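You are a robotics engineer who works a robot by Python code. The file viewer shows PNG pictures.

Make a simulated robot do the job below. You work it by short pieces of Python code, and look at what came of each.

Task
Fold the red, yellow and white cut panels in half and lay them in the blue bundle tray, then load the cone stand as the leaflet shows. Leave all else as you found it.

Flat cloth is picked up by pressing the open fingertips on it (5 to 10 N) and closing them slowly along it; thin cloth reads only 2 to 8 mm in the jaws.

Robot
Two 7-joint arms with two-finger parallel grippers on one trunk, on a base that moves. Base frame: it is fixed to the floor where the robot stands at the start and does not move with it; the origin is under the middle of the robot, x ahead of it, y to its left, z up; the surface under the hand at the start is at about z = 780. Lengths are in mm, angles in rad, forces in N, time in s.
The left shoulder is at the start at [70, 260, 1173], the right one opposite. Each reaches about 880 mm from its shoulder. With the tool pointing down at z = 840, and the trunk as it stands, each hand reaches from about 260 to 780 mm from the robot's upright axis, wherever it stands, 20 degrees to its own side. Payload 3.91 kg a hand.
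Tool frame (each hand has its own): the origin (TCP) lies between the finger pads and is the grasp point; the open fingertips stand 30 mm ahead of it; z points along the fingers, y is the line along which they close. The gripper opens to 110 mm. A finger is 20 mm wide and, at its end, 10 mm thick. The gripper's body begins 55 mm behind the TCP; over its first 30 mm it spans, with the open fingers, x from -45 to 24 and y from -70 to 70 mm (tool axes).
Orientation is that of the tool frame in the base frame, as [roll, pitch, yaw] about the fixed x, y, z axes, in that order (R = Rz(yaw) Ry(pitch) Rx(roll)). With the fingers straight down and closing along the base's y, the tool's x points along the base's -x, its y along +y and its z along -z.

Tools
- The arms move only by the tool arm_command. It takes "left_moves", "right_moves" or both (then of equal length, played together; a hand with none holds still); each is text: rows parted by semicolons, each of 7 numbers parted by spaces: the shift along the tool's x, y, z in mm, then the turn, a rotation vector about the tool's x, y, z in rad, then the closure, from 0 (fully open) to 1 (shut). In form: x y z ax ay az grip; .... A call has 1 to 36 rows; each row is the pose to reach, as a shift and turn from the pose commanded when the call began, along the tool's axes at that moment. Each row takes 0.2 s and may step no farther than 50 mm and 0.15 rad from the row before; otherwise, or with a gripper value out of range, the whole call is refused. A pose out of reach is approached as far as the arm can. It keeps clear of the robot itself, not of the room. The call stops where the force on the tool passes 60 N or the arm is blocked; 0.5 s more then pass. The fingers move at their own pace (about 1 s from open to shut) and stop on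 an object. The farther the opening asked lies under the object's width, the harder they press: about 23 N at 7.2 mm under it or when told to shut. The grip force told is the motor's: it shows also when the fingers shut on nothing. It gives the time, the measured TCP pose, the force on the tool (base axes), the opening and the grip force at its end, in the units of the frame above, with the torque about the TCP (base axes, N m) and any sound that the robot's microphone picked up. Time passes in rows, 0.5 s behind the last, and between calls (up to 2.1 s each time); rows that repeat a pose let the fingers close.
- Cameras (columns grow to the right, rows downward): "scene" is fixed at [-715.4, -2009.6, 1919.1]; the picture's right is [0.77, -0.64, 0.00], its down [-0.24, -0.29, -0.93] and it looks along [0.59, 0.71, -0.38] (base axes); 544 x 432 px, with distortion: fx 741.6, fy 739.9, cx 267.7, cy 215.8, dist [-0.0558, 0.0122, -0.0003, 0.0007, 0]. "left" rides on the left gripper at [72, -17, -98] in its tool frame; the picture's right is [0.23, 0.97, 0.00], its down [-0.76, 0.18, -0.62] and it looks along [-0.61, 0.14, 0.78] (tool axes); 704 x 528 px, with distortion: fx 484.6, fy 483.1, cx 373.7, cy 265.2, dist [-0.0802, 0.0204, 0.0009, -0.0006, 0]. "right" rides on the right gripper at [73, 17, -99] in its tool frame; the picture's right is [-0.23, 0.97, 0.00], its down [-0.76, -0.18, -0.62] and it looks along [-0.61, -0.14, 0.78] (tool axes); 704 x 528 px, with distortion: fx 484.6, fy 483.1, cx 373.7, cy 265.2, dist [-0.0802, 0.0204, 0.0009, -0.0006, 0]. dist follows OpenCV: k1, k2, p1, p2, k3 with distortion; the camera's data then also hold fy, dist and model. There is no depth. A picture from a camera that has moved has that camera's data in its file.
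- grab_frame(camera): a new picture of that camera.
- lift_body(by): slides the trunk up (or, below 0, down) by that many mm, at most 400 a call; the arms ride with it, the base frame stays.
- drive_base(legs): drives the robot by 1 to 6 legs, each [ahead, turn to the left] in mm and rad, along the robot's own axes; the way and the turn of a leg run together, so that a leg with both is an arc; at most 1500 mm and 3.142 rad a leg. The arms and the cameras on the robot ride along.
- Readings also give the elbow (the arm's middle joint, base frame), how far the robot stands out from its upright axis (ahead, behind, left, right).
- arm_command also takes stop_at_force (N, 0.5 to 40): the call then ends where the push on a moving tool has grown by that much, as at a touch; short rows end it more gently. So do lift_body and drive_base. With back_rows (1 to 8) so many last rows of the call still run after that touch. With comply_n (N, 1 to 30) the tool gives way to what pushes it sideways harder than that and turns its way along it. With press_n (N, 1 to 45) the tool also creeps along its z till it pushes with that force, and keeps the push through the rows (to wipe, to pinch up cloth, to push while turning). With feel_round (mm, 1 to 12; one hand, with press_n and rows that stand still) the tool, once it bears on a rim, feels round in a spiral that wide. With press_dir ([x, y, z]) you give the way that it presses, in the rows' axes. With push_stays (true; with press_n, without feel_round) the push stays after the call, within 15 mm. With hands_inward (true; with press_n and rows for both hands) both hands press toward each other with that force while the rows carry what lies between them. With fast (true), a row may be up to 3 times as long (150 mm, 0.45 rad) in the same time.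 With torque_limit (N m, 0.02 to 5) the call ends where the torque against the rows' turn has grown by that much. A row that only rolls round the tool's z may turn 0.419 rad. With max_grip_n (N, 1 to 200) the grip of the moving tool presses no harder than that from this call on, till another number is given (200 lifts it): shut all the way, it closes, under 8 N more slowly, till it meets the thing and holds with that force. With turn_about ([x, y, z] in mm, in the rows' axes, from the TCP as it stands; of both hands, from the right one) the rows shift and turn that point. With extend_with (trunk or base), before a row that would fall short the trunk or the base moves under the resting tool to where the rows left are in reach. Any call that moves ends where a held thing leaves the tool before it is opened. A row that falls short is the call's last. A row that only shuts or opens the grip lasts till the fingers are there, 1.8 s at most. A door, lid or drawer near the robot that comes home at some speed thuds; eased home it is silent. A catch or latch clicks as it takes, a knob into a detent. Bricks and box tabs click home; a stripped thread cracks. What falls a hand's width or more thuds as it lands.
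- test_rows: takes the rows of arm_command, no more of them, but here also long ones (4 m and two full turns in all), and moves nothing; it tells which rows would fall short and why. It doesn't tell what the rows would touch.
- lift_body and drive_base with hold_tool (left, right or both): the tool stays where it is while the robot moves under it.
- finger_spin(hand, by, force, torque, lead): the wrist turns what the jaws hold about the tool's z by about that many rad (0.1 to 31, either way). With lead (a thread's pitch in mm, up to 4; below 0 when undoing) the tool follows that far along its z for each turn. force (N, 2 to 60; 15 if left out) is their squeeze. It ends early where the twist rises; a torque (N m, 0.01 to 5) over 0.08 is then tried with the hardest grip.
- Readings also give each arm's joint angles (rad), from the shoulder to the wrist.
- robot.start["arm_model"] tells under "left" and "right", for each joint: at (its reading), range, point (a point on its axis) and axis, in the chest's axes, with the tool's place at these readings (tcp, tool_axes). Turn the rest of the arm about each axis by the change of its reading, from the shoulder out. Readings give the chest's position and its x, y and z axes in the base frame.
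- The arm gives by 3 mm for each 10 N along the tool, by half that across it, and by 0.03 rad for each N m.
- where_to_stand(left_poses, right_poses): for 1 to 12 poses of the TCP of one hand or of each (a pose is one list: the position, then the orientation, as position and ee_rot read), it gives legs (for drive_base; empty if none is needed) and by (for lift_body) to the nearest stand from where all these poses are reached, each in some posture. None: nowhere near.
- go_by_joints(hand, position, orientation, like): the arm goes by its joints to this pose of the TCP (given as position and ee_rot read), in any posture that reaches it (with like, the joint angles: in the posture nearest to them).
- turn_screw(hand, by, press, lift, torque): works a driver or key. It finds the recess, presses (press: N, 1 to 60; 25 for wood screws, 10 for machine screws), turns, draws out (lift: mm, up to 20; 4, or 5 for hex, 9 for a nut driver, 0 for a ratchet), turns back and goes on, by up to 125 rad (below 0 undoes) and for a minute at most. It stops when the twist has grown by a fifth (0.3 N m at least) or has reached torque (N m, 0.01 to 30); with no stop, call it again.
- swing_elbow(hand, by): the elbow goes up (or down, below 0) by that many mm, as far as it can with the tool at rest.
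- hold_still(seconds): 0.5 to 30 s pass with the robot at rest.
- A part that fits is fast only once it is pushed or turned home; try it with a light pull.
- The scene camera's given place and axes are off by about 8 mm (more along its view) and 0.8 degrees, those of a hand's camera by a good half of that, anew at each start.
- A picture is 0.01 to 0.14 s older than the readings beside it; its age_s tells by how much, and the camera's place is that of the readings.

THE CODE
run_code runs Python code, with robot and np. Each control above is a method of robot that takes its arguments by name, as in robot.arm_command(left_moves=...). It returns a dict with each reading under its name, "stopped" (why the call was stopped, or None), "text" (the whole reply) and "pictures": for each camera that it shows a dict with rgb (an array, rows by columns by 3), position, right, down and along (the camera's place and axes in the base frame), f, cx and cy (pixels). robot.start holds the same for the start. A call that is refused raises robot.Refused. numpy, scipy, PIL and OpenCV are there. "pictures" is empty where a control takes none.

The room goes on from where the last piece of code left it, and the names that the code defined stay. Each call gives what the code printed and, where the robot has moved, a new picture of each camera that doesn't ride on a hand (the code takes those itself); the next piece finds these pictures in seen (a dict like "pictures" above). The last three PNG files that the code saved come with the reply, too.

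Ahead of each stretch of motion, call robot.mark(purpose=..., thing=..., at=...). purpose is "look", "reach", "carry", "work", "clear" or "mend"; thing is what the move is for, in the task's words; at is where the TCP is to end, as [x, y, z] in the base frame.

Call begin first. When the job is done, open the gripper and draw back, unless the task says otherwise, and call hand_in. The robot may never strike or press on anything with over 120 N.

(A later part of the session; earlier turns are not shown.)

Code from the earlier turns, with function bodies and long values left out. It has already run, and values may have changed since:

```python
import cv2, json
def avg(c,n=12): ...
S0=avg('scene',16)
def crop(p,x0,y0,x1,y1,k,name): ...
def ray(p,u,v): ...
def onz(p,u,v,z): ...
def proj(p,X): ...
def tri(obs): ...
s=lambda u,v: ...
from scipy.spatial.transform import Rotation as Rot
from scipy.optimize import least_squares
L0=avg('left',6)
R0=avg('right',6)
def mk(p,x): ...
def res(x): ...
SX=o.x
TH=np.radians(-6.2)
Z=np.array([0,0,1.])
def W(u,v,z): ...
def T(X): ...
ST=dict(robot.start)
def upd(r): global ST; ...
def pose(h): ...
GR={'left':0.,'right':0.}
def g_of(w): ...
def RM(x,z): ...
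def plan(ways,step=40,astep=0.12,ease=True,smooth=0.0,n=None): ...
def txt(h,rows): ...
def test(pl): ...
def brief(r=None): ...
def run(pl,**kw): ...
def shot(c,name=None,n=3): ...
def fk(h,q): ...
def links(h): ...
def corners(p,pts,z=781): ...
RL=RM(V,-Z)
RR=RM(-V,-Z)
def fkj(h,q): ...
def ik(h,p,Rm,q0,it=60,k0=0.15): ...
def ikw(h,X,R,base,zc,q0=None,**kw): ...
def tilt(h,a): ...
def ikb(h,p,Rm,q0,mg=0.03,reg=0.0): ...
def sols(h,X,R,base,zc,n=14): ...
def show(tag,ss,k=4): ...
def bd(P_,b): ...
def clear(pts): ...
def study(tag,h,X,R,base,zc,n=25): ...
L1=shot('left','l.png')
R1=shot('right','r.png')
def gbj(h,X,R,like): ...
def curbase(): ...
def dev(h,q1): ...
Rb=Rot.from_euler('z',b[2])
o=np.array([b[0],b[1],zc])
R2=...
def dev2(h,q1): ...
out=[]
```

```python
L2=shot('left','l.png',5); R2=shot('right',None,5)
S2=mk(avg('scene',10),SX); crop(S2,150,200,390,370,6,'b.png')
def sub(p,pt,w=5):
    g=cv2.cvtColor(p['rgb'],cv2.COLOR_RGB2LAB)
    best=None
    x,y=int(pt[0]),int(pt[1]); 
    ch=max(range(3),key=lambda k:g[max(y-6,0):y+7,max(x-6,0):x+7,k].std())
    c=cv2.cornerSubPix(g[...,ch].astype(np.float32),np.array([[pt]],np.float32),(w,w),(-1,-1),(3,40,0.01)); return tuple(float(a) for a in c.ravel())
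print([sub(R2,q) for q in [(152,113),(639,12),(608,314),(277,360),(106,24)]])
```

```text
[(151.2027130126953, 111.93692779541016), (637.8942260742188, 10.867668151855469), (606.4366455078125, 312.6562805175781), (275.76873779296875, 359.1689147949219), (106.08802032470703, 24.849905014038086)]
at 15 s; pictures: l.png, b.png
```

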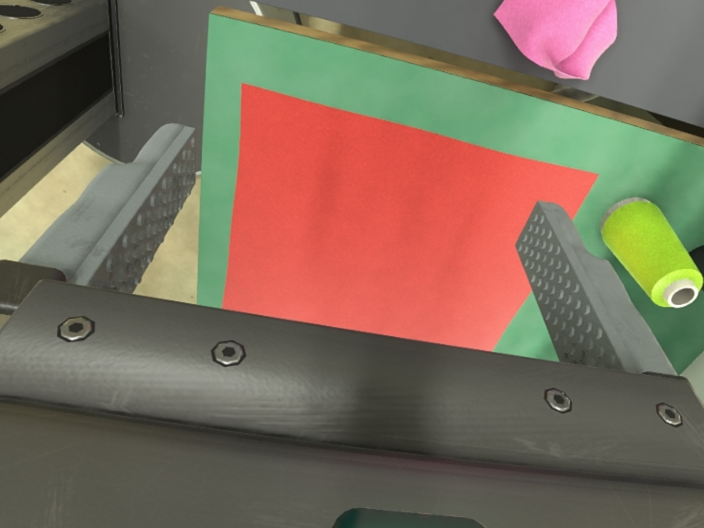

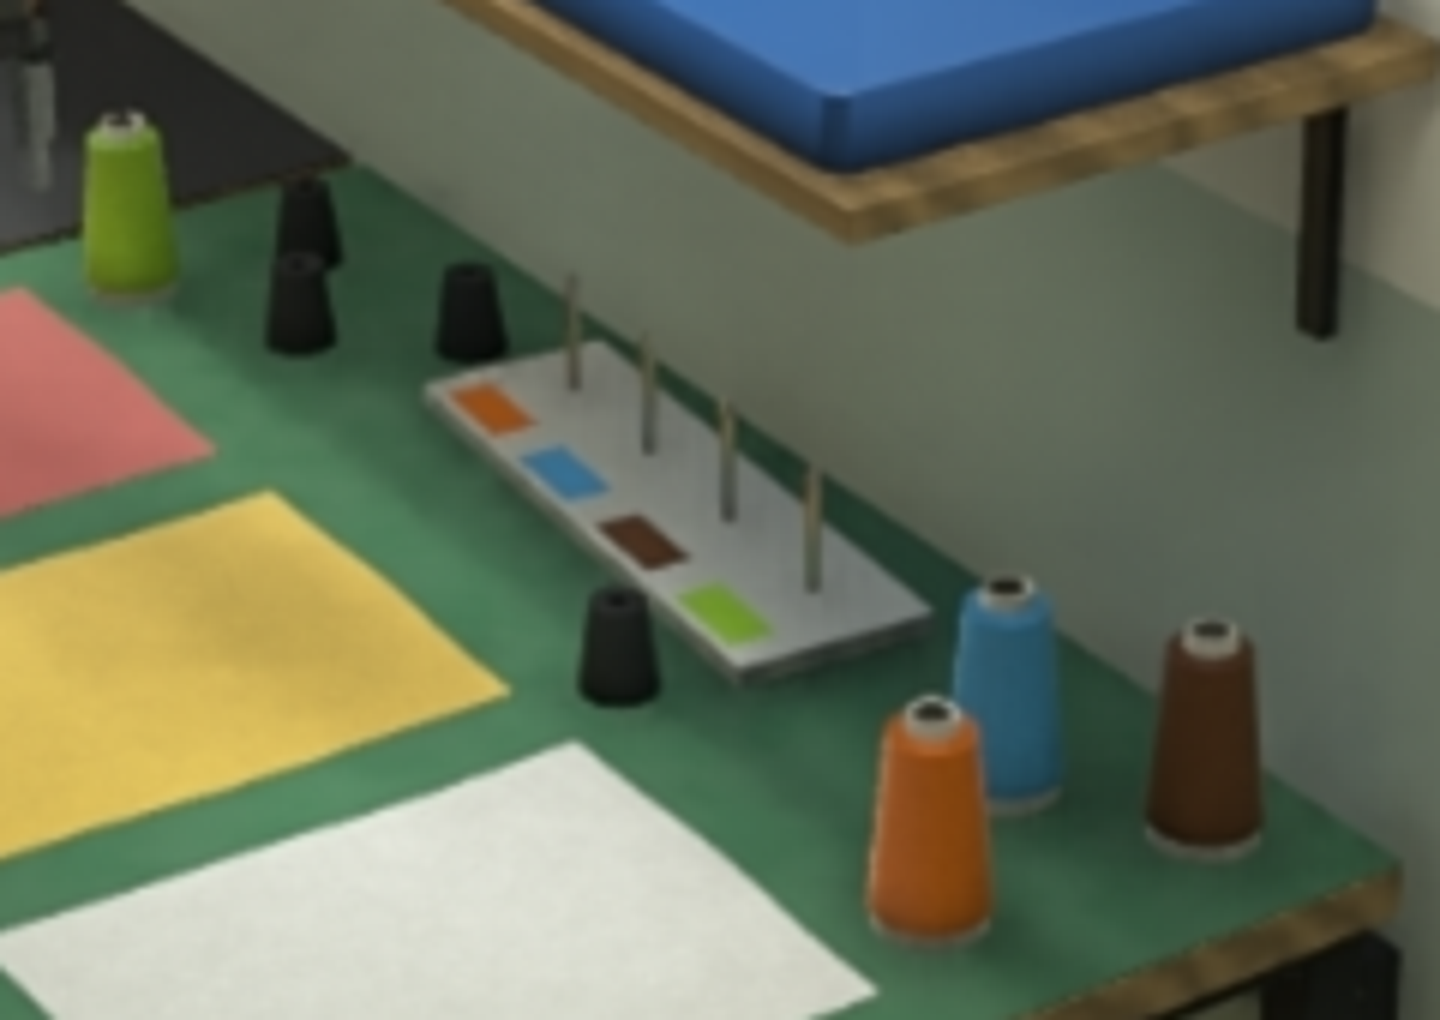

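```python
def cc(p,x):
    q=dict(p); A=np.stack([p['right'],p['down'],p['along']],1); A=Rot.from_matrix(A).as_matrix()
    q['position']=np.array(p['position'])+A@x[:3]; B=A@Rot.from_rotvec(x[3:6]).as_matrix()
    q['right'],q['down'],q['along']=B.T; return q
IM={'L0':('left',L0),'L1':('left',L1),'L2':('left',L2),'R0':('right',R0),'R1':('right',R1),'R2':('right',R2),'S':('scene',S0)}
b6=lambda u,v:(150+(u+.5)/6-.5,200+(v+.5)/6-.5)
def sb(n,q): return (n,)+sub(IM[n][1],q)
OBS={
'rFL':[sb('L0',(17,75)),sb('L1',(198,84)),sb('L2',(598,174)),sb('R2',(277,360)),('S',*b6(23,287))],
'rNL':[sb('L2',(242,84)),sb('R2',(608,314)),('S',*s(205,808))],
'rFR':[sb('R2',(152,113)),('S',*b6(216,450))],
'rNR':[sb('R2',(639,12)),('S',*s(285,903))],
'yFL':[sb('R2',(106,24)),('S',*b6(270,490))],
'yFR':[sb('R0',(518,158)),sb('R1',(524,165)),('S',*b6(512,692))],
'wFL':[sb('R0',(440,166)),sb('R1',(478,174)),('S',*b6(575,740))],
'wFR':[sb('R0',(113,198)),sb('R1',(284,209)),('S',*b6(880,993))],
'h4':[('R0',494,249.5),('R1',514,219),('S',*b6(618,599))],
'h1':[('L1',43.5,159),('R2',67.5,291.5),('S',*b6(299,262))],
'green':[('L2',682,296),('S',*b6(122,119))],
'orange':[('R1',312,286),('S',*b6(932,711))],
'blue':[('R1',387,331),('S',*b6(1006,586))],
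'brown':[('R1',335,366),('S',*b6(1210,629))],
}
FLAT=['rFL','rNL','rFR','rNR','yFL','yFR','wFL','wFR']
CAL={k:np.zeros(6) for k in['left','right','scene']}
def bundle(ztab=None,verbose=True):
    names=list(OBS); X0=[tri([(cc(IM[n][1],CAL[IM[n][0]]),u,v) for n,u,v in OBS[k]])[0] for k in names]
    def res(x):
        C={'left':x[0:6],'right':x[6:12],'scene':x[12:18]}; zt=x[18]; Xs=x[19:].reshape(-1,3); out=[]
        cams={n:cc(p,C[c]) for n,(c,p) in IM.items()}
        for k,X in zip(names,Xs):
            for n,u,v in OBS[k]:
                p=cams[n]; d=np.linalg.norm(X-p['position']); sg=0.4 if IM[n][0]=='scene' else np.hypot(0.6,0.7*484/d)
                out+=list((proj(p,X)[0]-(u,v))/sg)
            if k in FLAT: out.append((X[2]-zt)/0.5)
        for c,sp,sr in[('left',2.8,.005),('right',2.8,.005),('scene',6,.009)]: out+=list(C[c][:3]/sp)+list(C[c][3:]/sr)
        out.append((zt-781)/4 if ztab is None else (zt-ztab)/0.5)
        return np.array(out)
    x0=np.r_[CAL['left'],CAL['right'],CAL['scene'],781,np.ravel(X0)]
    o=least_squares(res,x0,x_scale=np.r_[[1,1,1,.002,.002,.002]*3,np.ones(len(x0)-18)],loss='soft_l1',f_scale=1.5)
    for i,c in enumerate(['left','right','scene']): CAL[c]=o.x[6*i:6*i+6]
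    PT=dict(zip(names,o.x[19:].reshape(-1,3)))
    if verbose:
        sd=np.sqrt(np.diag(np.linalg.inv(o.jac.T@o.jac)))
        print('cost',o.cost,len(o.fun),'zt',o.x[18]); 
        for i,c in enumerate(CAL): print(c,CAL[c][:3],np.degrees(CAL[c][3:]),'sd',sd[6*i:6*i+3])
        for k in names: print(k,T(PT[k]),[ (n,(proj(cc(IM[n][1],CAL[IM[n][0]]),PT[k])[0]-(u,v)).round(1).tolist()) for n,u,v in OBS[k]])
    return PT
PT=bundle()
```

```text
cost 11.399604514793525 101 zt 777.1611929463398
left [ 0.87  0.74 -9.93] [-0.11  0.35  0.08] sd [1.97 1.89 2.13]
right [-1.33 -4.12 -0.5 ] [ 0.22  0.05 -0.22] sd [1.33 1.94 1.93]
scene [1.05 1.58 1.76] [-0.49 -0.    0.59] sd [5.06 5.   4.44]
rFL [501.12 186.52 777.06] [('L0', [-0.5, -0.2]), ('L1', [0.4, 0.3]), ('L2', [0.1, -0.1]), ('R2', [0.1, -0.1]), ('S', [-0.0, -0.1])]
rNL [180.74 193.77 777.26] [('L2', [-0.2, 0.0]), ('R2', [-0.6, -0.1]), ('S', [-0.3, 0.1])]
rFR [496.82 -74.08 777.26] [('R2', [0.5, 0.1]), ('S', [0.4, 0.1])]
rNR [175.87 -67.21 777.03] [('R2', [0.1, -0.1]), ('S', [0.0, -0.3])]
yFL [ 497.89 -132.74  777.21] [('R2', [0.1, 0.1]), ('S', [0.1, 0.1])]
yFR [ 495.48 -393.12  777.14] [('R0', [-0.2, -0.1]), ('R1', [0.1, -0.4]), ('S', [0.3, -0.2])]
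wFL [ 496.01 -451.8   777.21] [('R0', [-0.0, -0.2]), ('R1', [0.2, -0.2]), ('S', [0.2, 0.0])]
wFR [ 492.2  -713.72  777.07] [('R0', [-0.1, 0.2]), ('R1', [-0.1, -0.2]), ('S', [-0.0, -0.2])]
h4 [ 542.31 -419.18  827.08] [('R0', [-0.4, -0.1]), ('R1', [0.4, 0.0]), ('S', [0.0, -0.0])]
h1 [604.44  25.18 827.16] [('L1', [0.1, -0.1]), ('R2', [-0.3, -0.0]), ('S', [-0.2, 0.1])]
green [555.31 147.56 886.97] [('L2', [0.2, 0.1]), ('S', [-0.1, 0.2])]
orange [ 544.97 -678.59  887.35] [('R1', [0.0, 0.5]), ('S', [-0.2, 0.2])]
blue [ 642.59 -605.05  887.25] [('R1', [0.0, 0.3]), ('S', [-0.1, 0.1])]
brown [ 695.87 -691.84  887.42] [('R1', [0.0, 0.1]), ('S', [-0.0, 0.1])]
at 15 s; pictures: none, as the robot has not moved
```

```python
def midline(FL,NL,FR,NR,inset=22):
    a=(FL+NL)/2; b_=(FR+NR)/2; e=(a-b_); e[2]=0; e/=np.linalg.norm(e)
    return a-e*inset,b_+e*inset,e
def atz(p,z): q=np.array(p,float); q[2]=z; return q
pa,pb,e=midline(PT['rFL'],PT['rNL'],PT['rFR'],PT['rNR']); print(T(pa),T(pb),T(e))
Ra,Rb_=RM(e,-Z),RM(-e,-Z); G60=g_of(60)
pl=plan({'left':[(atz(pa,880),Ra,G60),(atz(pa,817),Ra,G60)],'right':[(atz(pb,880),Rb_,G60),(atz(pb,817),Rb_,G60)]},smooth=1.0)
t=test(pl)
if 'fall short' not in t['text']:
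    robot.mark(purpose='reach',thing='red cut panel',at=atz(pa,808).tolist())
    r=run(pl); brief(r)
    L3=shot('left','l.png');R3=shot('right','r.png')
```

```text
[340.54 168.15 777.16] [336.73 -48.65 777.15] [0.02 1.   0.  ]
every row is in reach
left uvz [339.89 168.49 816.8 ] F [0.0, 0.1, -0.1] w 59.8 gf 0.1 elb [ 312.81  342.79 1239.  ] q [1.17, 0.3, -2.16, 1.47, -0.83, -0.32, 1.15]
right uvz [336.43 -49.66 816.4 ] F [-0.2, -0.1, -0.2] w 60.2 gf 0.1 elb [ 320.58 -228.72 1233.  ] q [1.16, -0.03, -2.19, 1.28, -0.88, -0.23, 1.37]
t 17.2 base [-91.6, 8.0, -0.102] chest [-88.9, 4.3, 1399.2]
  > left joints allow a turn about the tool's z of: [4.363, -2.443]
  > right joints allow a turn about the tool's z of: [4.363, -4.538]
at 17 s; pictures: scene, l.png, r.png
```

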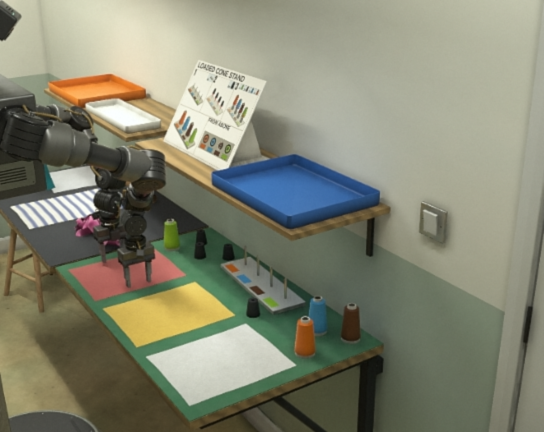

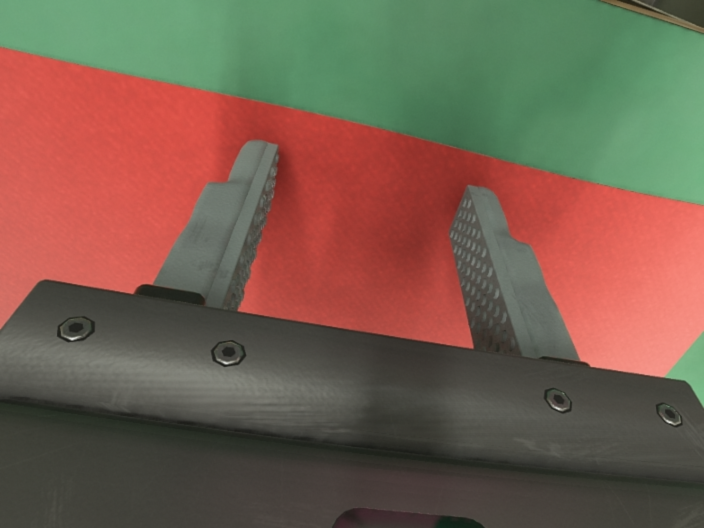

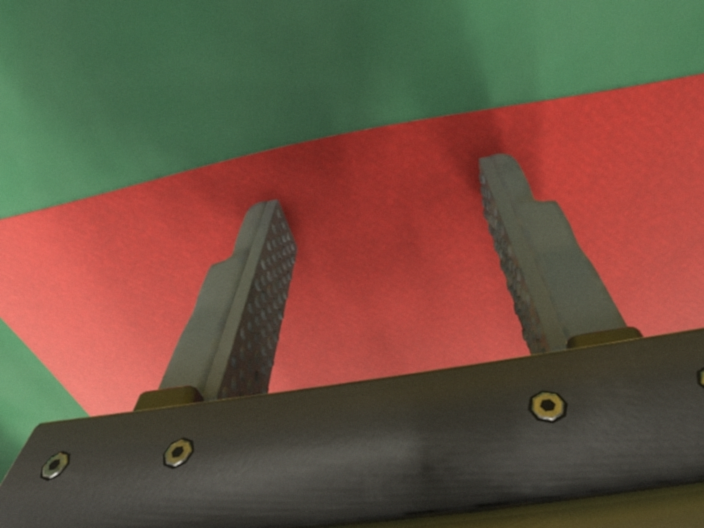

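```python
def pinch(hands=('left','right'),hold=8,F=7,n=10):
    g0=GR[hands[0]]; gs=[g0]*hold+list(np.linspace(g0,1,n+1)[1:])+[1,1]
    t='; '.join('0 0 0 0 0 0 %.3f'%g for g in gs)
    r=upd(robot.arm_command(**{h+'_moves':t for h in hands},press_n=F))
    for h in hands: GR[h]=1.
    return r
robot.mark(purpose='work',thing='red cut panel',at=atz(pa,808).tolist())
r=pinch(); brief(r)
L4=shot('left','l.png');R4=shot('right','r.png'); crop(avg('scene',4),40,200,220,320,6,'b.png')
```

```text
STOPPED stopped in row 15 (left hand): the held thing left the tool; the commanded pose is now the measured one
left uvz [339.13 168.11 811.6 ] F [-1.1, 0.4, 1.1] w 16.8 gf 1.0 elb [ 310.93  341.58 1234.  ] q [1.16, 0.29, -2.16, 1.46, -0.83, -0.33, 1.14]
right uvz [337.6  -49.33 811.6 ] F [-0.4, 0.2, 0.8] w 16.6 gf 0.0 elb [ 318.37 -226.94 1228.  ] q [1.15, -0.03, -2.19, 1.26, -0.88, -0.22, 1.36]
t 22.1 base [-91.6, 8.0, -0.102] chest [-88.8, 4.7, 1398.9]
  > left_mean force: [-0.42, 0.46, 5.95]
  > right_mean force: [-0.35, -0.24, 5.95]
  > left joints allow a turn about the tool's z of: [4.363, -2.618]
  > right joints allow a turn about the tool's z of: [4.363, -4.538]
  > stopped in row 15 (left hand): the held thing left the tool; the commanded pose is now the measured one
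at 22 s; pictures: scene, l.png, r.png, b.png
```

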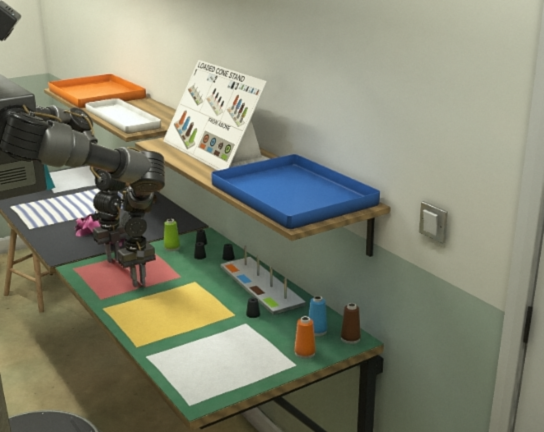

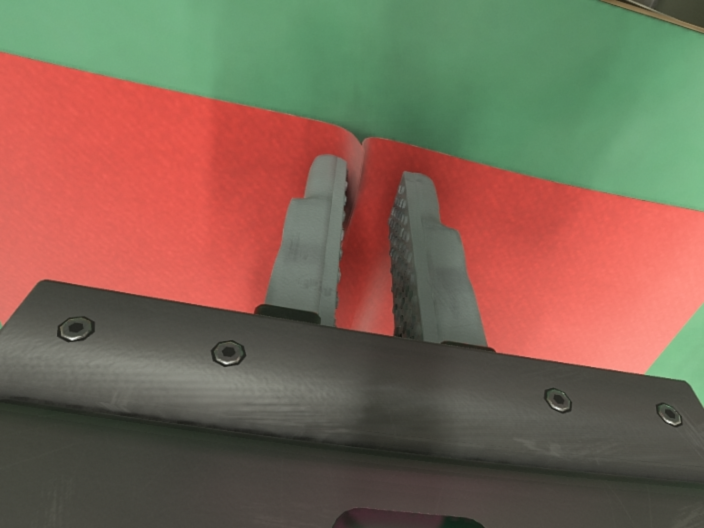

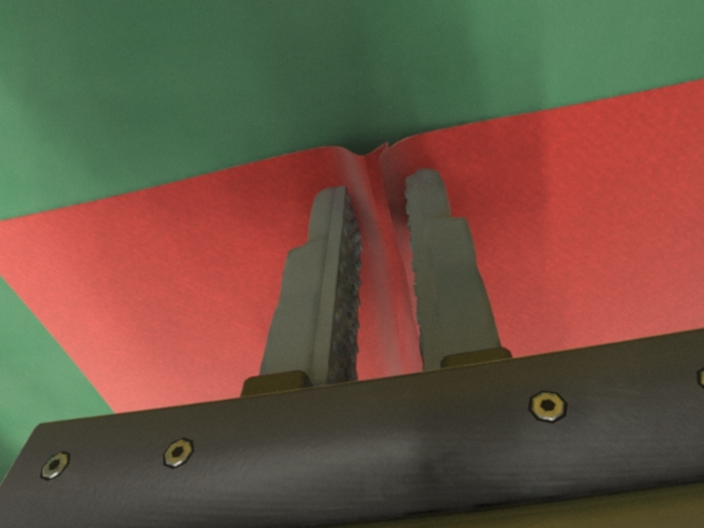

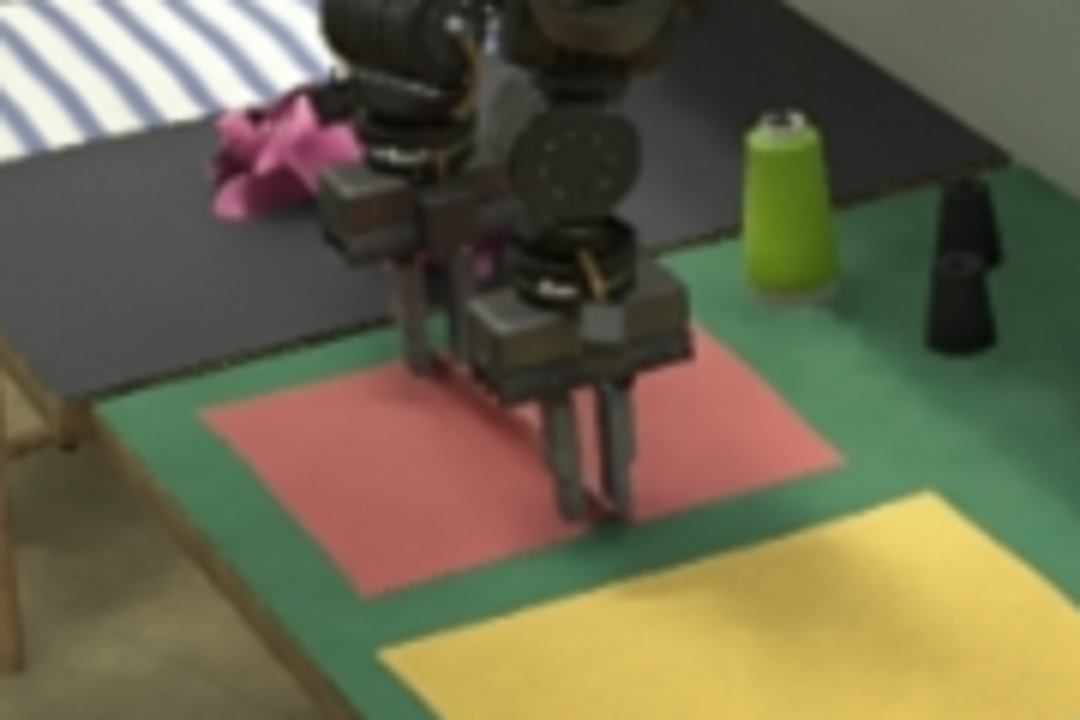

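```python
t='0 0 0 0 0 0 0.91; 0 0 0 0 0 0 1; 0 0 0 0 0 0 1; 0 0 0 0 0 0 1'
r=upd(robot.arm_command(left_moves=t,right_moves=t,press_n=5)); brief(r)
L4=shot('left','l.png');R4=shot('right','r.png'); S4=avg('scene',4); crop(S4,40,200,220,320,6,'b.png')
```

```text
left uvz [338.93 168.09 811.6 ] F [0.5, 0.6, 2.5] w 2.2 gf 22.9 elb [ 310.82  342.57 1234.  ] q [1.15, 0.3, -2.15, 1.46, -0.83, -0.33, 1.14]
right uvz [336.74 -48.82 811.3 ] F [0.3, -0.8, 7.4] w 2.9 gf 7.7 elb [ 318.38 -227.04 1227.  ] q [1.14, -0.03, -2.19, 1.26, -0.89, -0.24, 1.36]
t 28.8 base [-91.6, 8.0, -0.102] chest [-89.8, 4.6, 1399.2]
  > left_mean force: [-0.35, 0.87, 5.08]
  > right_mean force: [0.46, -0.44, 5.03]
  > left joints allow a turn about the tool's z of: [4.363, -2.618]
  > right joints allow a turn about the tool's z of: [4.363, -4.538]
at 29 s; pictures: scene, l.png, r.png, b.png
```

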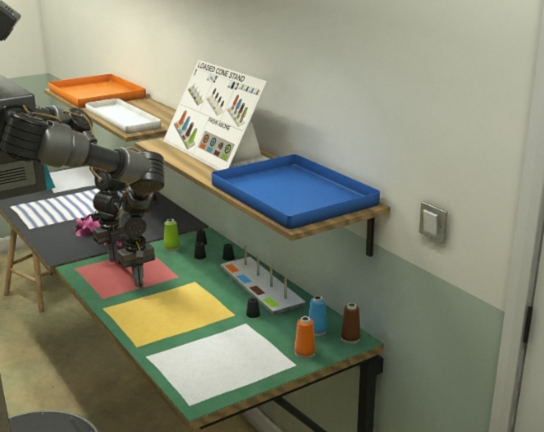

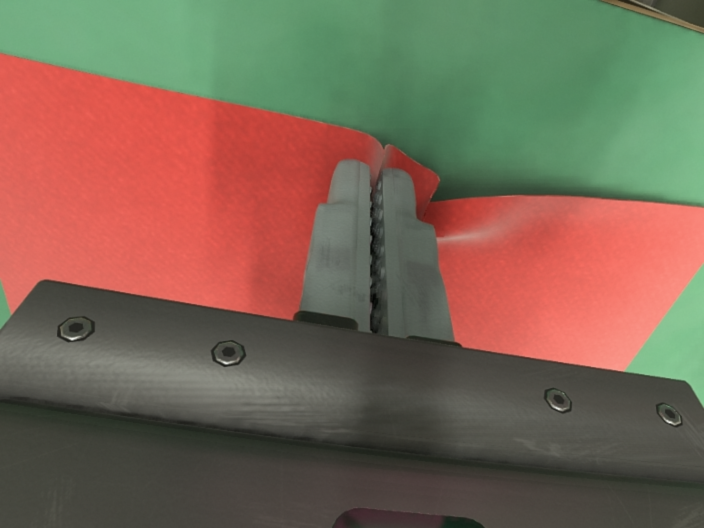

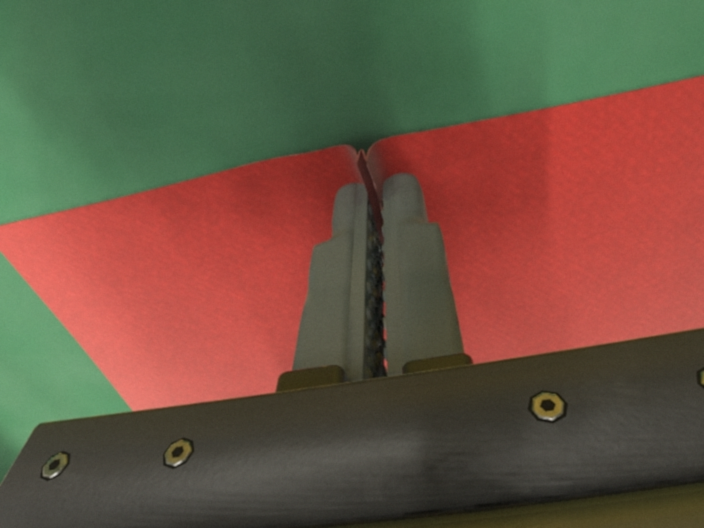

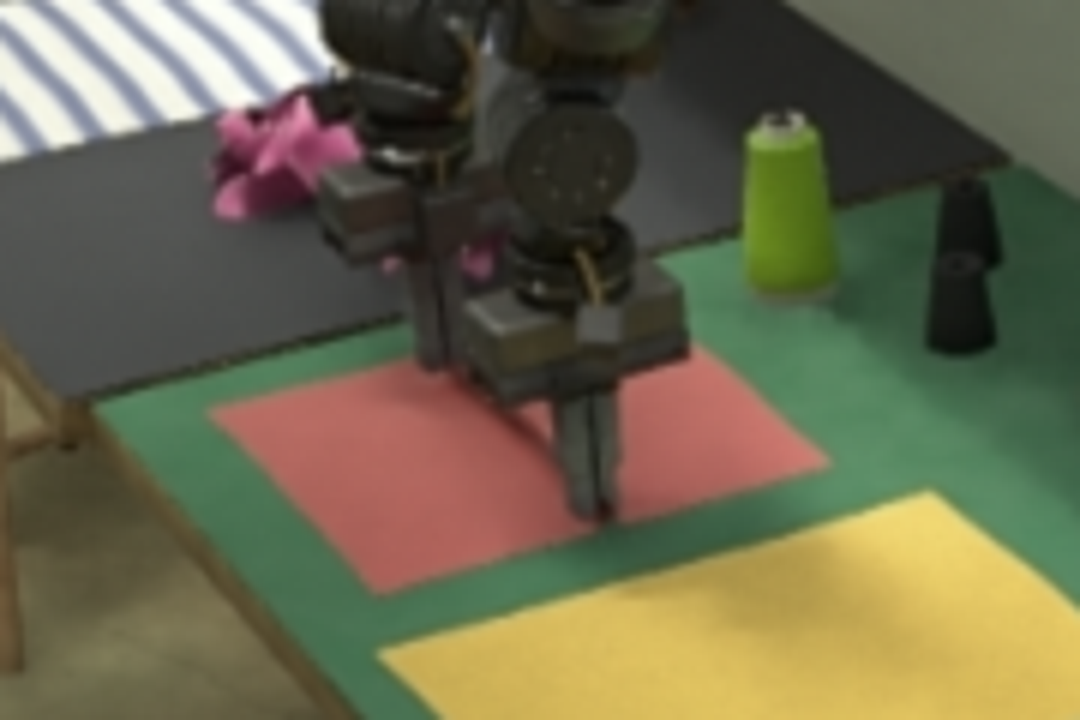

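```python
def K(p,c): return cc(p,CAL[c])
CAL0={k:v.copy() for k,v in CAL.items()}
IM['L3']=('left',L3);IM['R3']=('right',R3)
PT=bundle(ztab=780.5,verbose=False); print(CAL)
Sx=K(S4,'scene'); f=lambda u,v:(40+(u+.5)/6-.5,200+(v+.5)/6-.5)
print(T(corners(Sx,[f(206,410),f(378,597),f(833,463)],780.5)))
print('left cam',T(corners(K(L4,'left'),[(0,288),(6,312),(703,250),(625,371),(0,53),(703,207)],780.5)))
print('right cam',T(corners(K(R4,'right'),[(0,229),(134,410),(703,75)],780.5)))
```

```text
{'left': array([  0.74,   2.21, -12.27,  -0.  ,   0.01,   0.  ]), 'right': array([-1.38, -2.2 , -2.57,  0.  ,  0.  , -0.  ]), 'scene': array([ 1.9 ,  0.58,  1.76, -0.01, -0.  ,  0.01])}
[[201.53 189.63 780.5 ]
 [199.61 -74.33 780.5 ]
 [468.76 -73.01 780.5 ]]
left cam [[204.88  97.53 780.5 ]
 [203.75  83.82 780.5 ]
 [466.26 170.54 780.5 ]
 [474.22 100.33 780.5 ]
 [227.97 192.22 780.5 ]
 [454.21 187.3  780.5 ]]
right cam [[462.75 -71.24 780.5 ]
 [472.18  30.82 780.5 ]
 [240.67 -68.57 780.5 ]]
at 29 s; pictures: none, as the robot has not moved
```

```python
robot.mark(purpose='work',thing='red cut panel',at=atz(pa,1010).tolist())
pL,RLc=pose('left');pR,RRc=pose('right')
pl=plan({'left':[(atz(pL,1010),RLc,1)],'right':[(atz(pR,1010),RRc,1)]},step=22)
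r=run(pl); brief(r)
L5=shot('left','l.png');R5=shot('right','r.png'); S5=avg('scene',4); crop(S5,40,170,220,320,6,'b.png')
```

```text
left uvz [ 339.42  168.24 1008.4 ] F [-0.2, 0.1, -0.2] w 2.2 gf 23.1 elb [ 337.86  380.72 1371.  ] q [1.53, 0.41, -2.01, 1.98, -1.16, -0.22, 1.52]
right uvz [ 338.24  -48.76 1008.3 ] F [0.0, 0.2, -0.3] w 2.9 gf 8.1 elb [ 359.48 -262.71 1365.  ] q [1.51, 0.07, -1.97, 1.79, -1.19, -0.14, 1.72]
t 31.4 base [-91.6, 8.0, -0.102] chest [-88.7, 4.7, 1399.5]
  > left joints allow a turn about the tool's z of: [4.538, -1.396]
  > right joints allow a turn about the tool's z of: [1.222, -4.887]
at 32 s; pictures: scene, l.png, r.png, b.png
```

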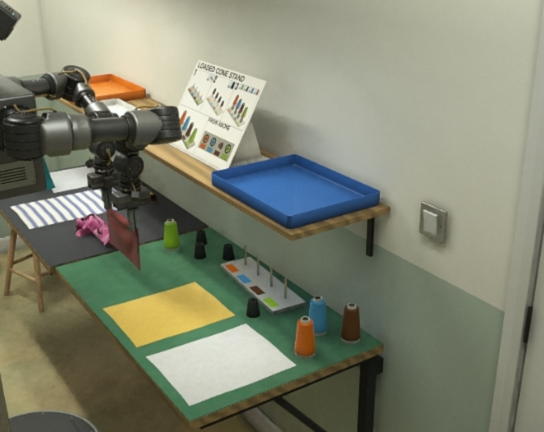

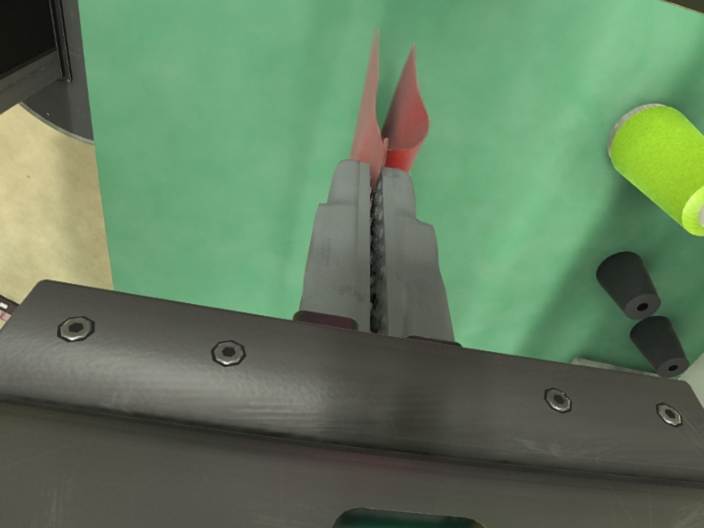

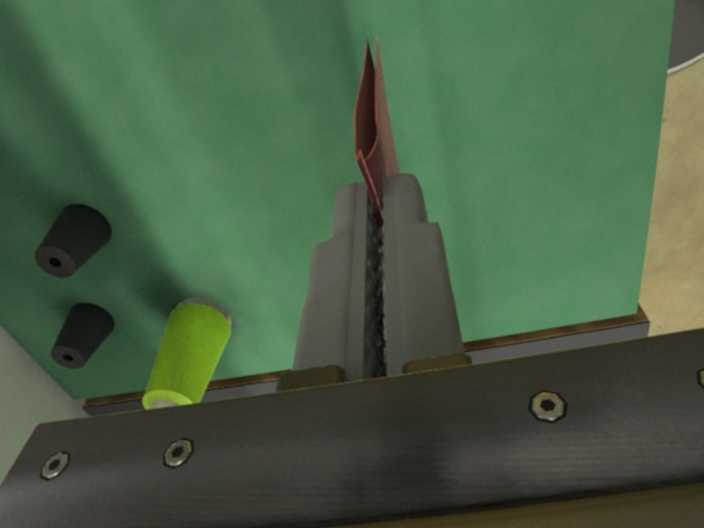

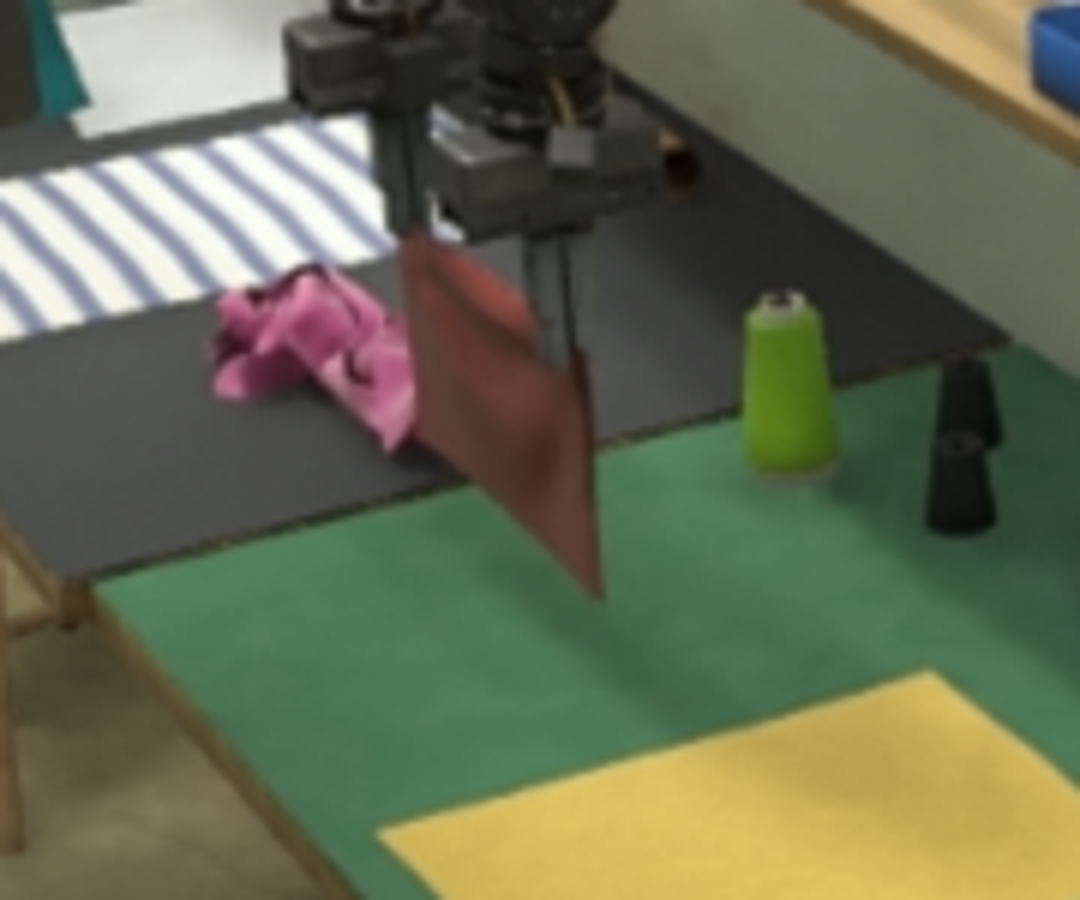

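```python
IM['L5']=('left',L5);IM['R5']=('right',R5)
OBS['h1']+=[('L5',643.5,306),('R5',55,262.5)]
OBS['h2']=[('L5',672,368),('R5',68,357),('S',*b6(303,183))]
PT=bundle(ztab=780.5,verbose=True)
def best(h,X,R,base,zc,q0=(1.6,.2,-2.0,1.7,-1.05,-.1,1.4)):
    Rb=Rot.from_euler('z',base[2]); o=np.array([base[0],base[1],zc])
    for mg in[0.3,0.15,0.04]:
        q,e,pts=ikb(h,Rb.inv().apply(X-o),(Rb.inv()*R).as_matrix(),np.array(q0),mg=mg)
        if e<1: break
    p=T(Rb.apply(pts)+o); return (mg if e<1 else 'FAIL%d'%e),round(float(q[3]),2),int(p[3][0]),clear(p)[0]
for bu in[-50,-80]:
  for bv in[-380,-440]:
    B=(*W(bu,bv,0)[:2],TH); print('base',bu,bv)
    for nm,u,v,z,a in[('y',338,-263,810,0),('y',338,-263,970,0),('y',338,-263,1100,0),('w',335,-583,810,0),('w',335,-583,970,0),('w',335,-583,1200,0),('up',380,-500,1400,.2),('far',700,-500,1400,.5),('far',700,-500,1350,.5),('near',550,-500,1220,.5)]:
        print('   ',nm,z,[best(h,W(u,v+dv,z),tilt(h,a),B,1400) for h,dv in[('left',108),('right',-108)]])
```

```text
cost 113.0043634817975 111 zt 780.3741355709998
left [ -0.49   0.91 -10.98] [-0.2   0.52  0.03] sd [1.84 1.57 1.14]
right [-1.41 -2.32 -3.13] [ 0.19  0.09 -0.21] sd [1.34 1.18 1.24]
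scene [1.84 2.04 0.65] [-0.39 -0.05  0.47] sd [5.07 5.01 4.39]
rFL [500.65 187.38 780.13] [('L0', [-0.8, -0.2]), ('L1', [0.5, 0.0]), ('L2', [0.8, 0.2]), ('R2', [0.6, 0.2]), ('S', [0.1, -0.0])]
rNL [180.52 194.13 780.41] [('L2', [-0.6, 0.0]), ('R2', [-0.9, -0.1]), ('S', [-0.2, -0.1])]
rFR [496.56 -73.97 780.51] [('R2', [0.6, 0.1]), ('S', [0.5, 0.2])]
rNR [175.58 -67.19 780.2 ] [('R2', [0.2, -0.1]), ('S', [0.1, -0.4])]
yFL [ 497.6  -132.62  780.47] [('R2', [0.2, 0.1]), ('S', [0.2, 0.2])]
yFR [ 495.6  -392.77  780.38] [('R0', [-0.0, -0.1]), ('R1', [0.0, -0.5]), ('S', [0.3, -0.2])]
wFL [ 496.14 -451.48  780.45] [('R0', [0.1, -0.1]), ('R1', [0.1, -0.3]), ('S', [0.3, 0.0])]
wFR [ 492.39 -713.44  780.31] [('R0', [0.0, 0.3]), ('R1', [-0.2, -0.2]), ('S', [-0.1, -0.1])]
h4 [ 542.11 -418.97  830.78] [('R0', [-0.3, -0.0]), ('R1', [0.3, -0.1]), ('S', [0.0, -0.0])]
h1 [605.    26.42 829.16] [('L1', [0.2, 0.2]), ('R2', [0.5, 0.3]), ('S', [0.1, 0.4]), ('L5', [0.2, 1.1]), ('R5', [0.2, -0.2])]
green [554.06 148.79 889.7 ] [('L2', [0.4, 0.3]), ('S', [-0.2, 0.4])]
orange [ 545.04 -678.22  890.8 ] [('R1', [0.0, 0.4]), ('S', [-0.1, 0.2])]
blue [ 642.44 -604.63  891.02] [('R1', [0.0, 0.3]), ('S', [-0.1, 0.1])]
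brown [ 695.76 -691.35  891.23] [('R1', [0.0, 0.2]), ('S', [-0.0, 0.1])]
h2 [572.36  46.01 912.4 ] [('L5', [-0.9, -3.3]), ('R5', [-17.4, -0.2]), ('S', [-12.7, -8.0])]
base -50 -380
    y 810 [(0.3, 1.6, 314, 68), (0.3, 1.21, 332, 63)]
    y 970 [(0.3, 2.07, 352, 63), (0.3, 1.71, 388, 62)]
    y 1100 [(0.15, 2.32, 349, 96), (0.3, 1.94, 390, 91)]
    w 810 [(0.15, 0.86, 225, 110), (0.3, 1.62, 281, 82)]
    w 970 [(0.04, 1.41, 360, 67), (0.3, 2.08, 295, 62)]
    w 1200 [(0.15, 1.72, 361, 126), (0.04, 2.39, 255, 134)]
    up 1400 [(0.3, 1.8, 260, 230), (0.3, 2.18, 197, 290)]
    far 1400 [('FAIL15', 0.57, 329, 129), (0.3, 0.88, 346, 118)]
    far 1350 [('FAIL6', 0.61, 339, 121), (0.3, 0.98, 357, 118)]
    near 1220 [(0.3, 1.53, 370, 74), (0.3, 1.9, 334, 74)]
base -50 -440
    y 810 [(0.3, 1.61, 292, 76), (0.15, 0.96, 306, 75)]
    y 970 [(0.3, 2.08, 315, 64), (0.15, 1.5, 370, 63)]
    y 1100 [(0.15, 2.32, 310, 96), (0.15, 1.74, 383, 91)]
    w 810 [(0.15, 1.15, 332, 67), (0.3, 1.62, 304, 76)]
    w 970 [(0.15, 1.63, 379, 59), (0.3, 2.09, 336, 60)]
    w 1200 [(0.15, 1.92, 376, 113), (0.04, 2.41, 298, 134)]
    up 1400 [(0.3, 1.95, 258, 230), (0.3, 2.14, 226, 290)]
    far 1400 [(0.04, 0.36, 344, 118), (0.3, 0.81, 350, 118)]
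    far 1350 [(0.15, 0.4, 358, 118), (0.3, 0.93, 363, 118)]
    near 1220 [(0.3, 1.68, 373, 74), (0.3, 1.86, 356, 74)]
base -80 -380
    y 810 [(0.3, 1.51, 295, 76), (0.3, 1.08, 298, 77)]
    y 970 [(0.3, 1.97, 324, 68), (0.3, 1.61, 358, 72)]
    y 1100 [(0.3, 2.21, 319, 96), (0.3, 1.84, 361, 91)]
    w 810 [(0.04, 0.67, 258, 87), (0.3, 1.53, 273, 85)]
    w 970 [(0.04, 1.3, 332, 73), (0.3, 1.98, 275, 67)]
    w 1200 [(0.15, 1.61, 332, 134), (0.15, 2.28, 234, 134)]
    up 1400 [(0.3, 1.7, 236, 230), (0.3, 2.07, 181, 290)]
    far 1400 [('FAIL33', 0.47, 308, 129), (0.3, 0.5, 335, 119)]
    far 1350 [('FAIL24', 0.49, 317, 127), (0.3, 0.68, 341, 118)]
    near 1220 [(0.3, 1.39, 344, 74), (0.3, 1.76, 312, 74)]
base -80 -440
    y 810 [(0.3, 1.53, 284, 80), (0.15, 0.78, 264, 82)]
    y 970 [(0.3, 1.98, 291, 69), (0.15, 1.39, 342, 71)]
    y 1100 [(0.3, 2.21, 285, 96), (0.15, 1.63, 354, 91)]
    w 810 [(0.15, 1.04, 302, 82), (0.3, 1.53, 288, 81)]
    w 970 [(0.15, 1.53, 351, 72), (0.3, 1.99, 310, 65)]
    w 1200 [(0.3, 1.83, 336, 134), (0.15, 2.29, 272, 134)]
    up 1400 [(0.3, 1.85, 235, 230), (0.3, 2.03, 206, 290)]
    far 1400 [('FAIL16', 0.41, 318, 133), (0.15, 0.38, 335, 118)]
    far 1350 [('FAIL6', 0.39, 327, 123), (0.3, 0.58, 343, 118)]
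    near 1220 [(0.3, 1.55, 345, 74), (0.3, 1.72, 332, 74)]
at 32 s; pictures: none, as the robot has not moved
```

```python
OBS['h2']=[('R5',68,357),('S',*b6(303,183))]
OBS['h3']=[('L5',672,368),('S',*b6(468,271))]
PT=bundle(ztab=780.5,verbose=False); print(CAL,[T(PT[k]) for k in['h1','h2','h3','h4']])
def legs_to(u,v,hd):
    x,y,h=ST['robot x, y, heading']; d=W(u,v,0)[:2]-np.array([x,y]); a=np.arctan2(d[1],d[0])
    return [[0,float(a-h)],[float(np.linalg.norm(d)),0],[0,float(hd-a)]]
lg=legs_to(-35,-450,TH); print(lg)
robot.mark(purpose='carry',thing='red cut panel',at=W(560,-392,1220).tolist())
r=upd(robot.drive_base(legs=lg)); brief(r)
L6=shot('left','l.png');R6=shot('right','r.png')
```

```text
{'left': array([ -0.06,   2.2 , -12.  ,  -0.  ,   0.01,   0.  ]), 'right': array([-1.42, -2.18, -2.7 ,  0.  ,  0.  , -0.  ]), 'scene': array([ 2.3 ,  0.27,  1.77, -0.01, -0.  ,  0.01])} [array([605.13,  26.28, 829.72]), array([660.01, 120.39, 832.17]), array([680.1 , -41.54, 830.27]), array([ 542.31, -419.37,  830.31])]
[[0, -1.4506290940878404], [451.66248951624294, 0], [0, 1.444418680464192]]
left uvz [ 376.3  -274.97 1008.6 ] F [0.1, 0.1, 0.0] w 2.2 gf 22.5 elb [ 373.88  -61.98 1371.  ] q [1.53, 0.41, -2.01, 1.98, -1.16, -0.22, 1.52]
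right uvz [ 375.94 -492.08 1008.2 ] F [0.0, 0.1, -0.1] w 2.9 gf 8.7 elb [ 398.48 -705.09 1364.  ] q [1.51, 0.07, -1.97, 1.79, -1.2, -0.14, 1.72]
t 42.1 base [-99.5, -439.6, -0.1] chest [-99.4, -442.4, 1399.5]
at 43 s; pictures: scene, l.png, r.png
```

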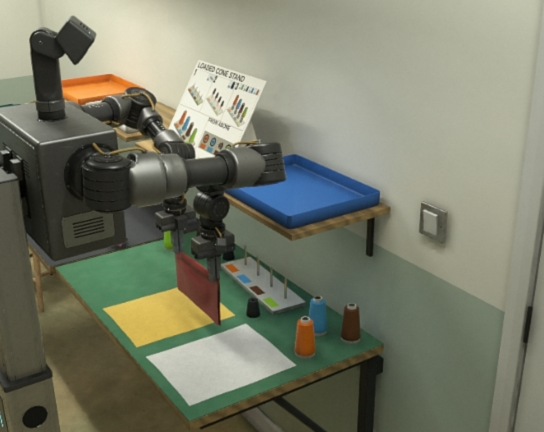

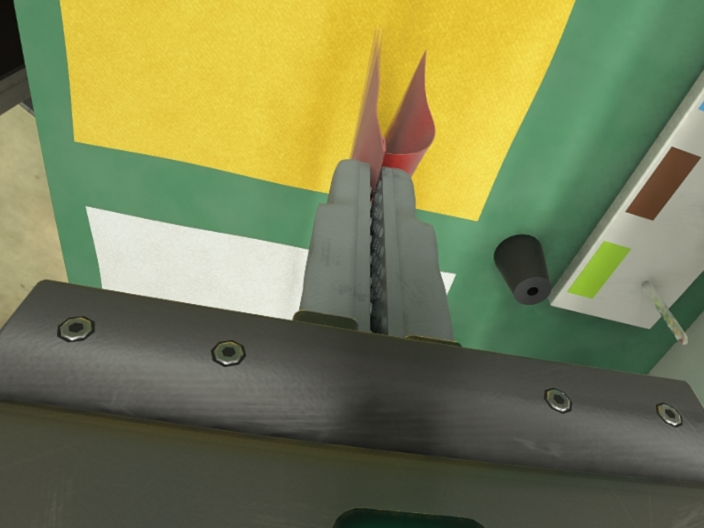

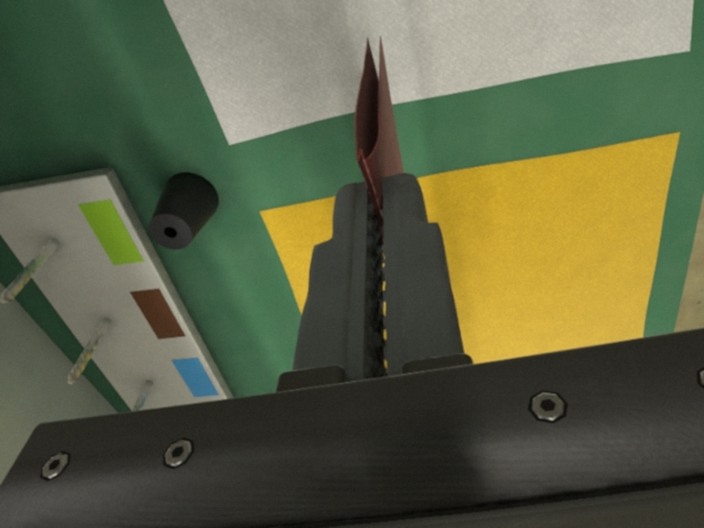

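```python
IM['L6']=('left',L6);IM['R6']=('right',R6)
print(T(corners(K(L6,'left'),[sub(L6,(479,221)),sub(L6,(74,141)),sub(L6,(86,206))],780.5)),T(corners(K(R6,'right'),[sub(R6,q) for q in[(228,144),(691,50),(260,211),(680,132)]],780.5)))
HS=108.5
def pair(u,v,z,a,g=1,hs=None):
    hs=hs or HS
    return {'left':(W(u,v+hs,z),tilt('left',a),g),'right':(W(u,v-hs,z),tilt('right',a),g)}
def pairs(lst): return {h:[w[h] for w in lst] for h in['left','right']}
pl=plan(pairs([pair(352,-420,1120,0),pair(352,-470,1330,0.05),pair(390,-490,1420,0.15),pair(480,-495,1435,0.25)]),step=38,smooth=1.5)
t=test(pl); print(len(pl['left']))
if 'fall short' not in t['text']:
    r=run(pl); brief(r)
    L7=shot('left','l.png');R7=shot('right','r.png')
```

```text
[[ 493.84 -393.77  780.5 ]
 [ 173.87 -386.44  780.5 ]
 [ 174.32 -444.75  780.5 ]] [[ 494.73 -452.67  780.5 ]
 [ 173.31 -445.88  780.5 ]
 [ 494.31 -393.93  780.5 ]
 [ 173.02 -387.48  780.5 ]]
every row is in reach
16
left uvz [ 479.3  -386.09 1435.3 ] F [-0.3, -0.2, -0.4] w 2.2 gf 22.9 elb [ 261.6  -185.83 1690.  ] q [2.48, 0.08, -2.02, 1.56, -1.19, 0.66, 1.46]
right uvz [ 479.06 -603.29 1435.4 ] F [0.2, -0.2, 0.4] w 2.9 gf 7.6 elb [ 251.06 -792.52 1690.  ] q [2.52, 0.3, -2.08, 1.72, -1.2, 0.61, 1.37]
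t 47.7 base [-99.5, -439.6, -0.1] chest [-100.0, -441.7, 1399.7]
  > left joints allow a turn about the tool's z of: [4.712, -1.571]
  > right joints allow a turn about the tool's z of: [1.571, -4.538]
at 48 s; pictures: scene, l.png, r.png
```

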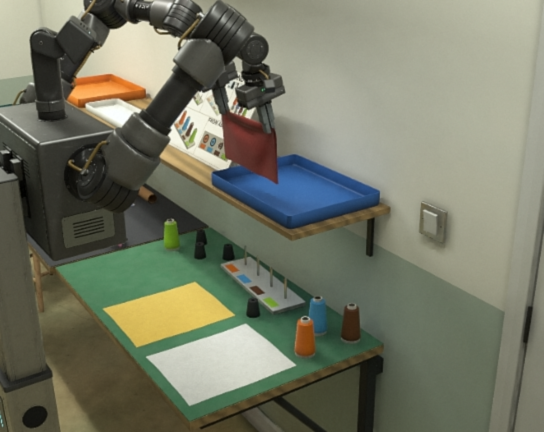

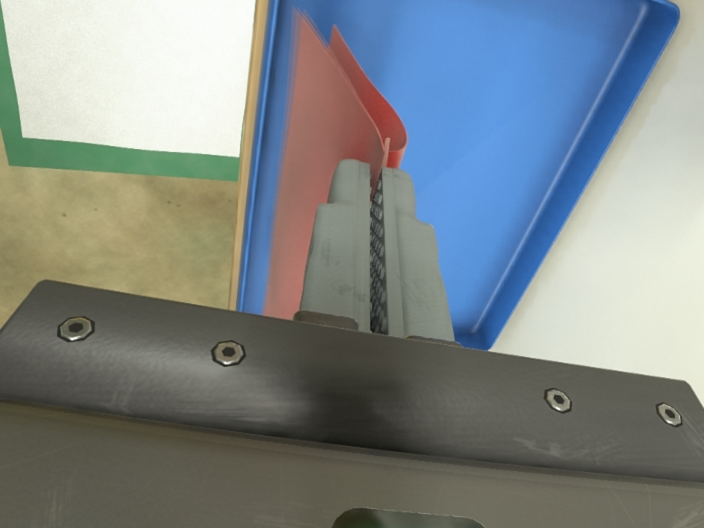

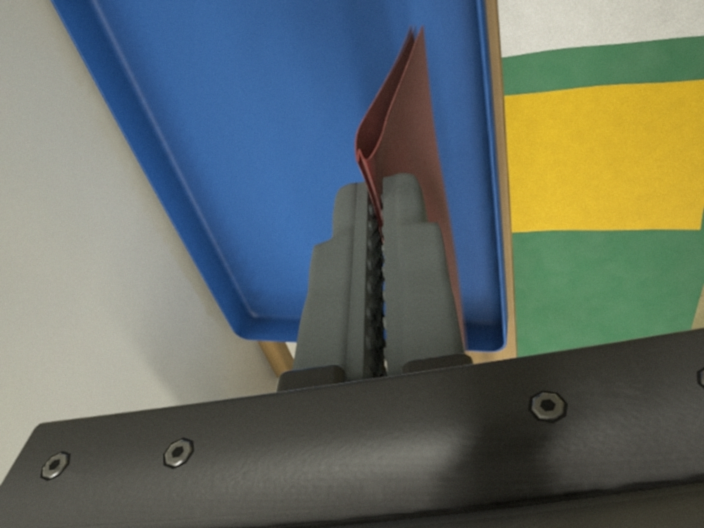

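```python
Lk,Rk,Sk=K(L7,'left'),K(R7,'right'),K(S2,'scene')
crop(S2,200,130,410,270,7,'a.png'); crop(L7,560,0,704,108,6,'l.png'); crop(R7,200,260,540,400,4,'r.png')
c7=lambda u,v:(200+(u+.5)/7-.5,130+(v+.5)/7-.5)
for nm,ob in [('rim FL',[(Lk,677,6),(Rk,240,337),(Sk,*c7(660,168))]),('floor FL',[(Lk,645,6),(Rk,254,316),(Sk,*c7(655,243))]),('rim NL',[(Rk,504,348),(Sk,212.5,172.5)]),('rim FR',[(Lk,488,349),(Sk,*c7(1258,427))])]:
    X,e_=tri(ob); print(nm,T(X),e_)
for z in[1215,1220,1225]:
    print(z,T(corners(Sk,[c7(625,603)],z)),T(corners(Rk,[(486,0),(505,320),(52,0),(232,328)],z)),T(corners(Lk,[(269,0),(236,310),(678,18),(492,345)],z)))
print('shelf',T(corners(Rk,[(498,0),(515,350)],1182)),T(corners(Lk,[(256,0),(229,308)],1182)),T(corners(Sk,[s(875,705),s(407,430)],1182)))
```

```text
rim FL [ 768.43 -315.82 1210.08] [1.7, 5.0, 5.2]
floor FL [ 762.33 -322.41 1180.88] [4.6, 5.3, 7.7]
rim NL [ 478.06 -309.27 1204.4 ] [6.0, 6.0]
rim FR [ 764.74 -711.39 1211.5 ] [3.5, 3.5]
1215 [[ 458.44 -727.02 1215.  ]] [[ 464.96 -619.55 1215.  ]
 [ 470.83 -352.97 1215.  ]
 [ 769.48 -679.31 1215.  ]
 [ 773.53 -329.96 1215.  ]] [[ 469.05 -372.53 1215.  ]
 [ 465.9  -635.71 1215.  ]
 [ 771.21 -324.63 1215.  ]
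 [ 768.57 -703.69 1215.  ]]
1220 [[ 451.62 -736.71 1220.  ]] [[ 464.55 -620.54 1220.  ]
 [ 470.32 -358.21 1220.  ]
 [ 764.2  -679.34 1220.  ]
 [ 768.19 -335.57 1220.  ]] [[ 468.52 -371.51 1220.  ]
 [ 465.42 -630.57 1220.  ]
 [ 765.96 -324.35 1220.  ]
 [ 763.36 -697.49 1220.  ]]
1225 [[ 444.79 -746.39 1225.  ]] [[ 464.14 -621.52 1225.  ]
 [ 469.81 -363.45 1225.  ]
 [ 758.93 -679.37 1225.  ]
 [ 762.85 -341.18 1225.  ]] [[ 468.   -370.48 1225.  ]
 [ 464.95 -625.42 1225.  ]
 [ 760.71 -324.08 1225.  ]
 [ 758.15 -691.28 1225.  ]]
shelf [[ 460.24 -611.87 1182.  ]
 [ 466.19 -272.82 1182.  ]] [[ 464.24 -380.69 1182.  ]
 [ 462.06 -666.65 1182.  ]] [[ 441.22 -761.96 1182.  ]
 [ 442.34  139.29 1182.  ]]
at 48 s; pictures: a.png, l.png, r.png
```

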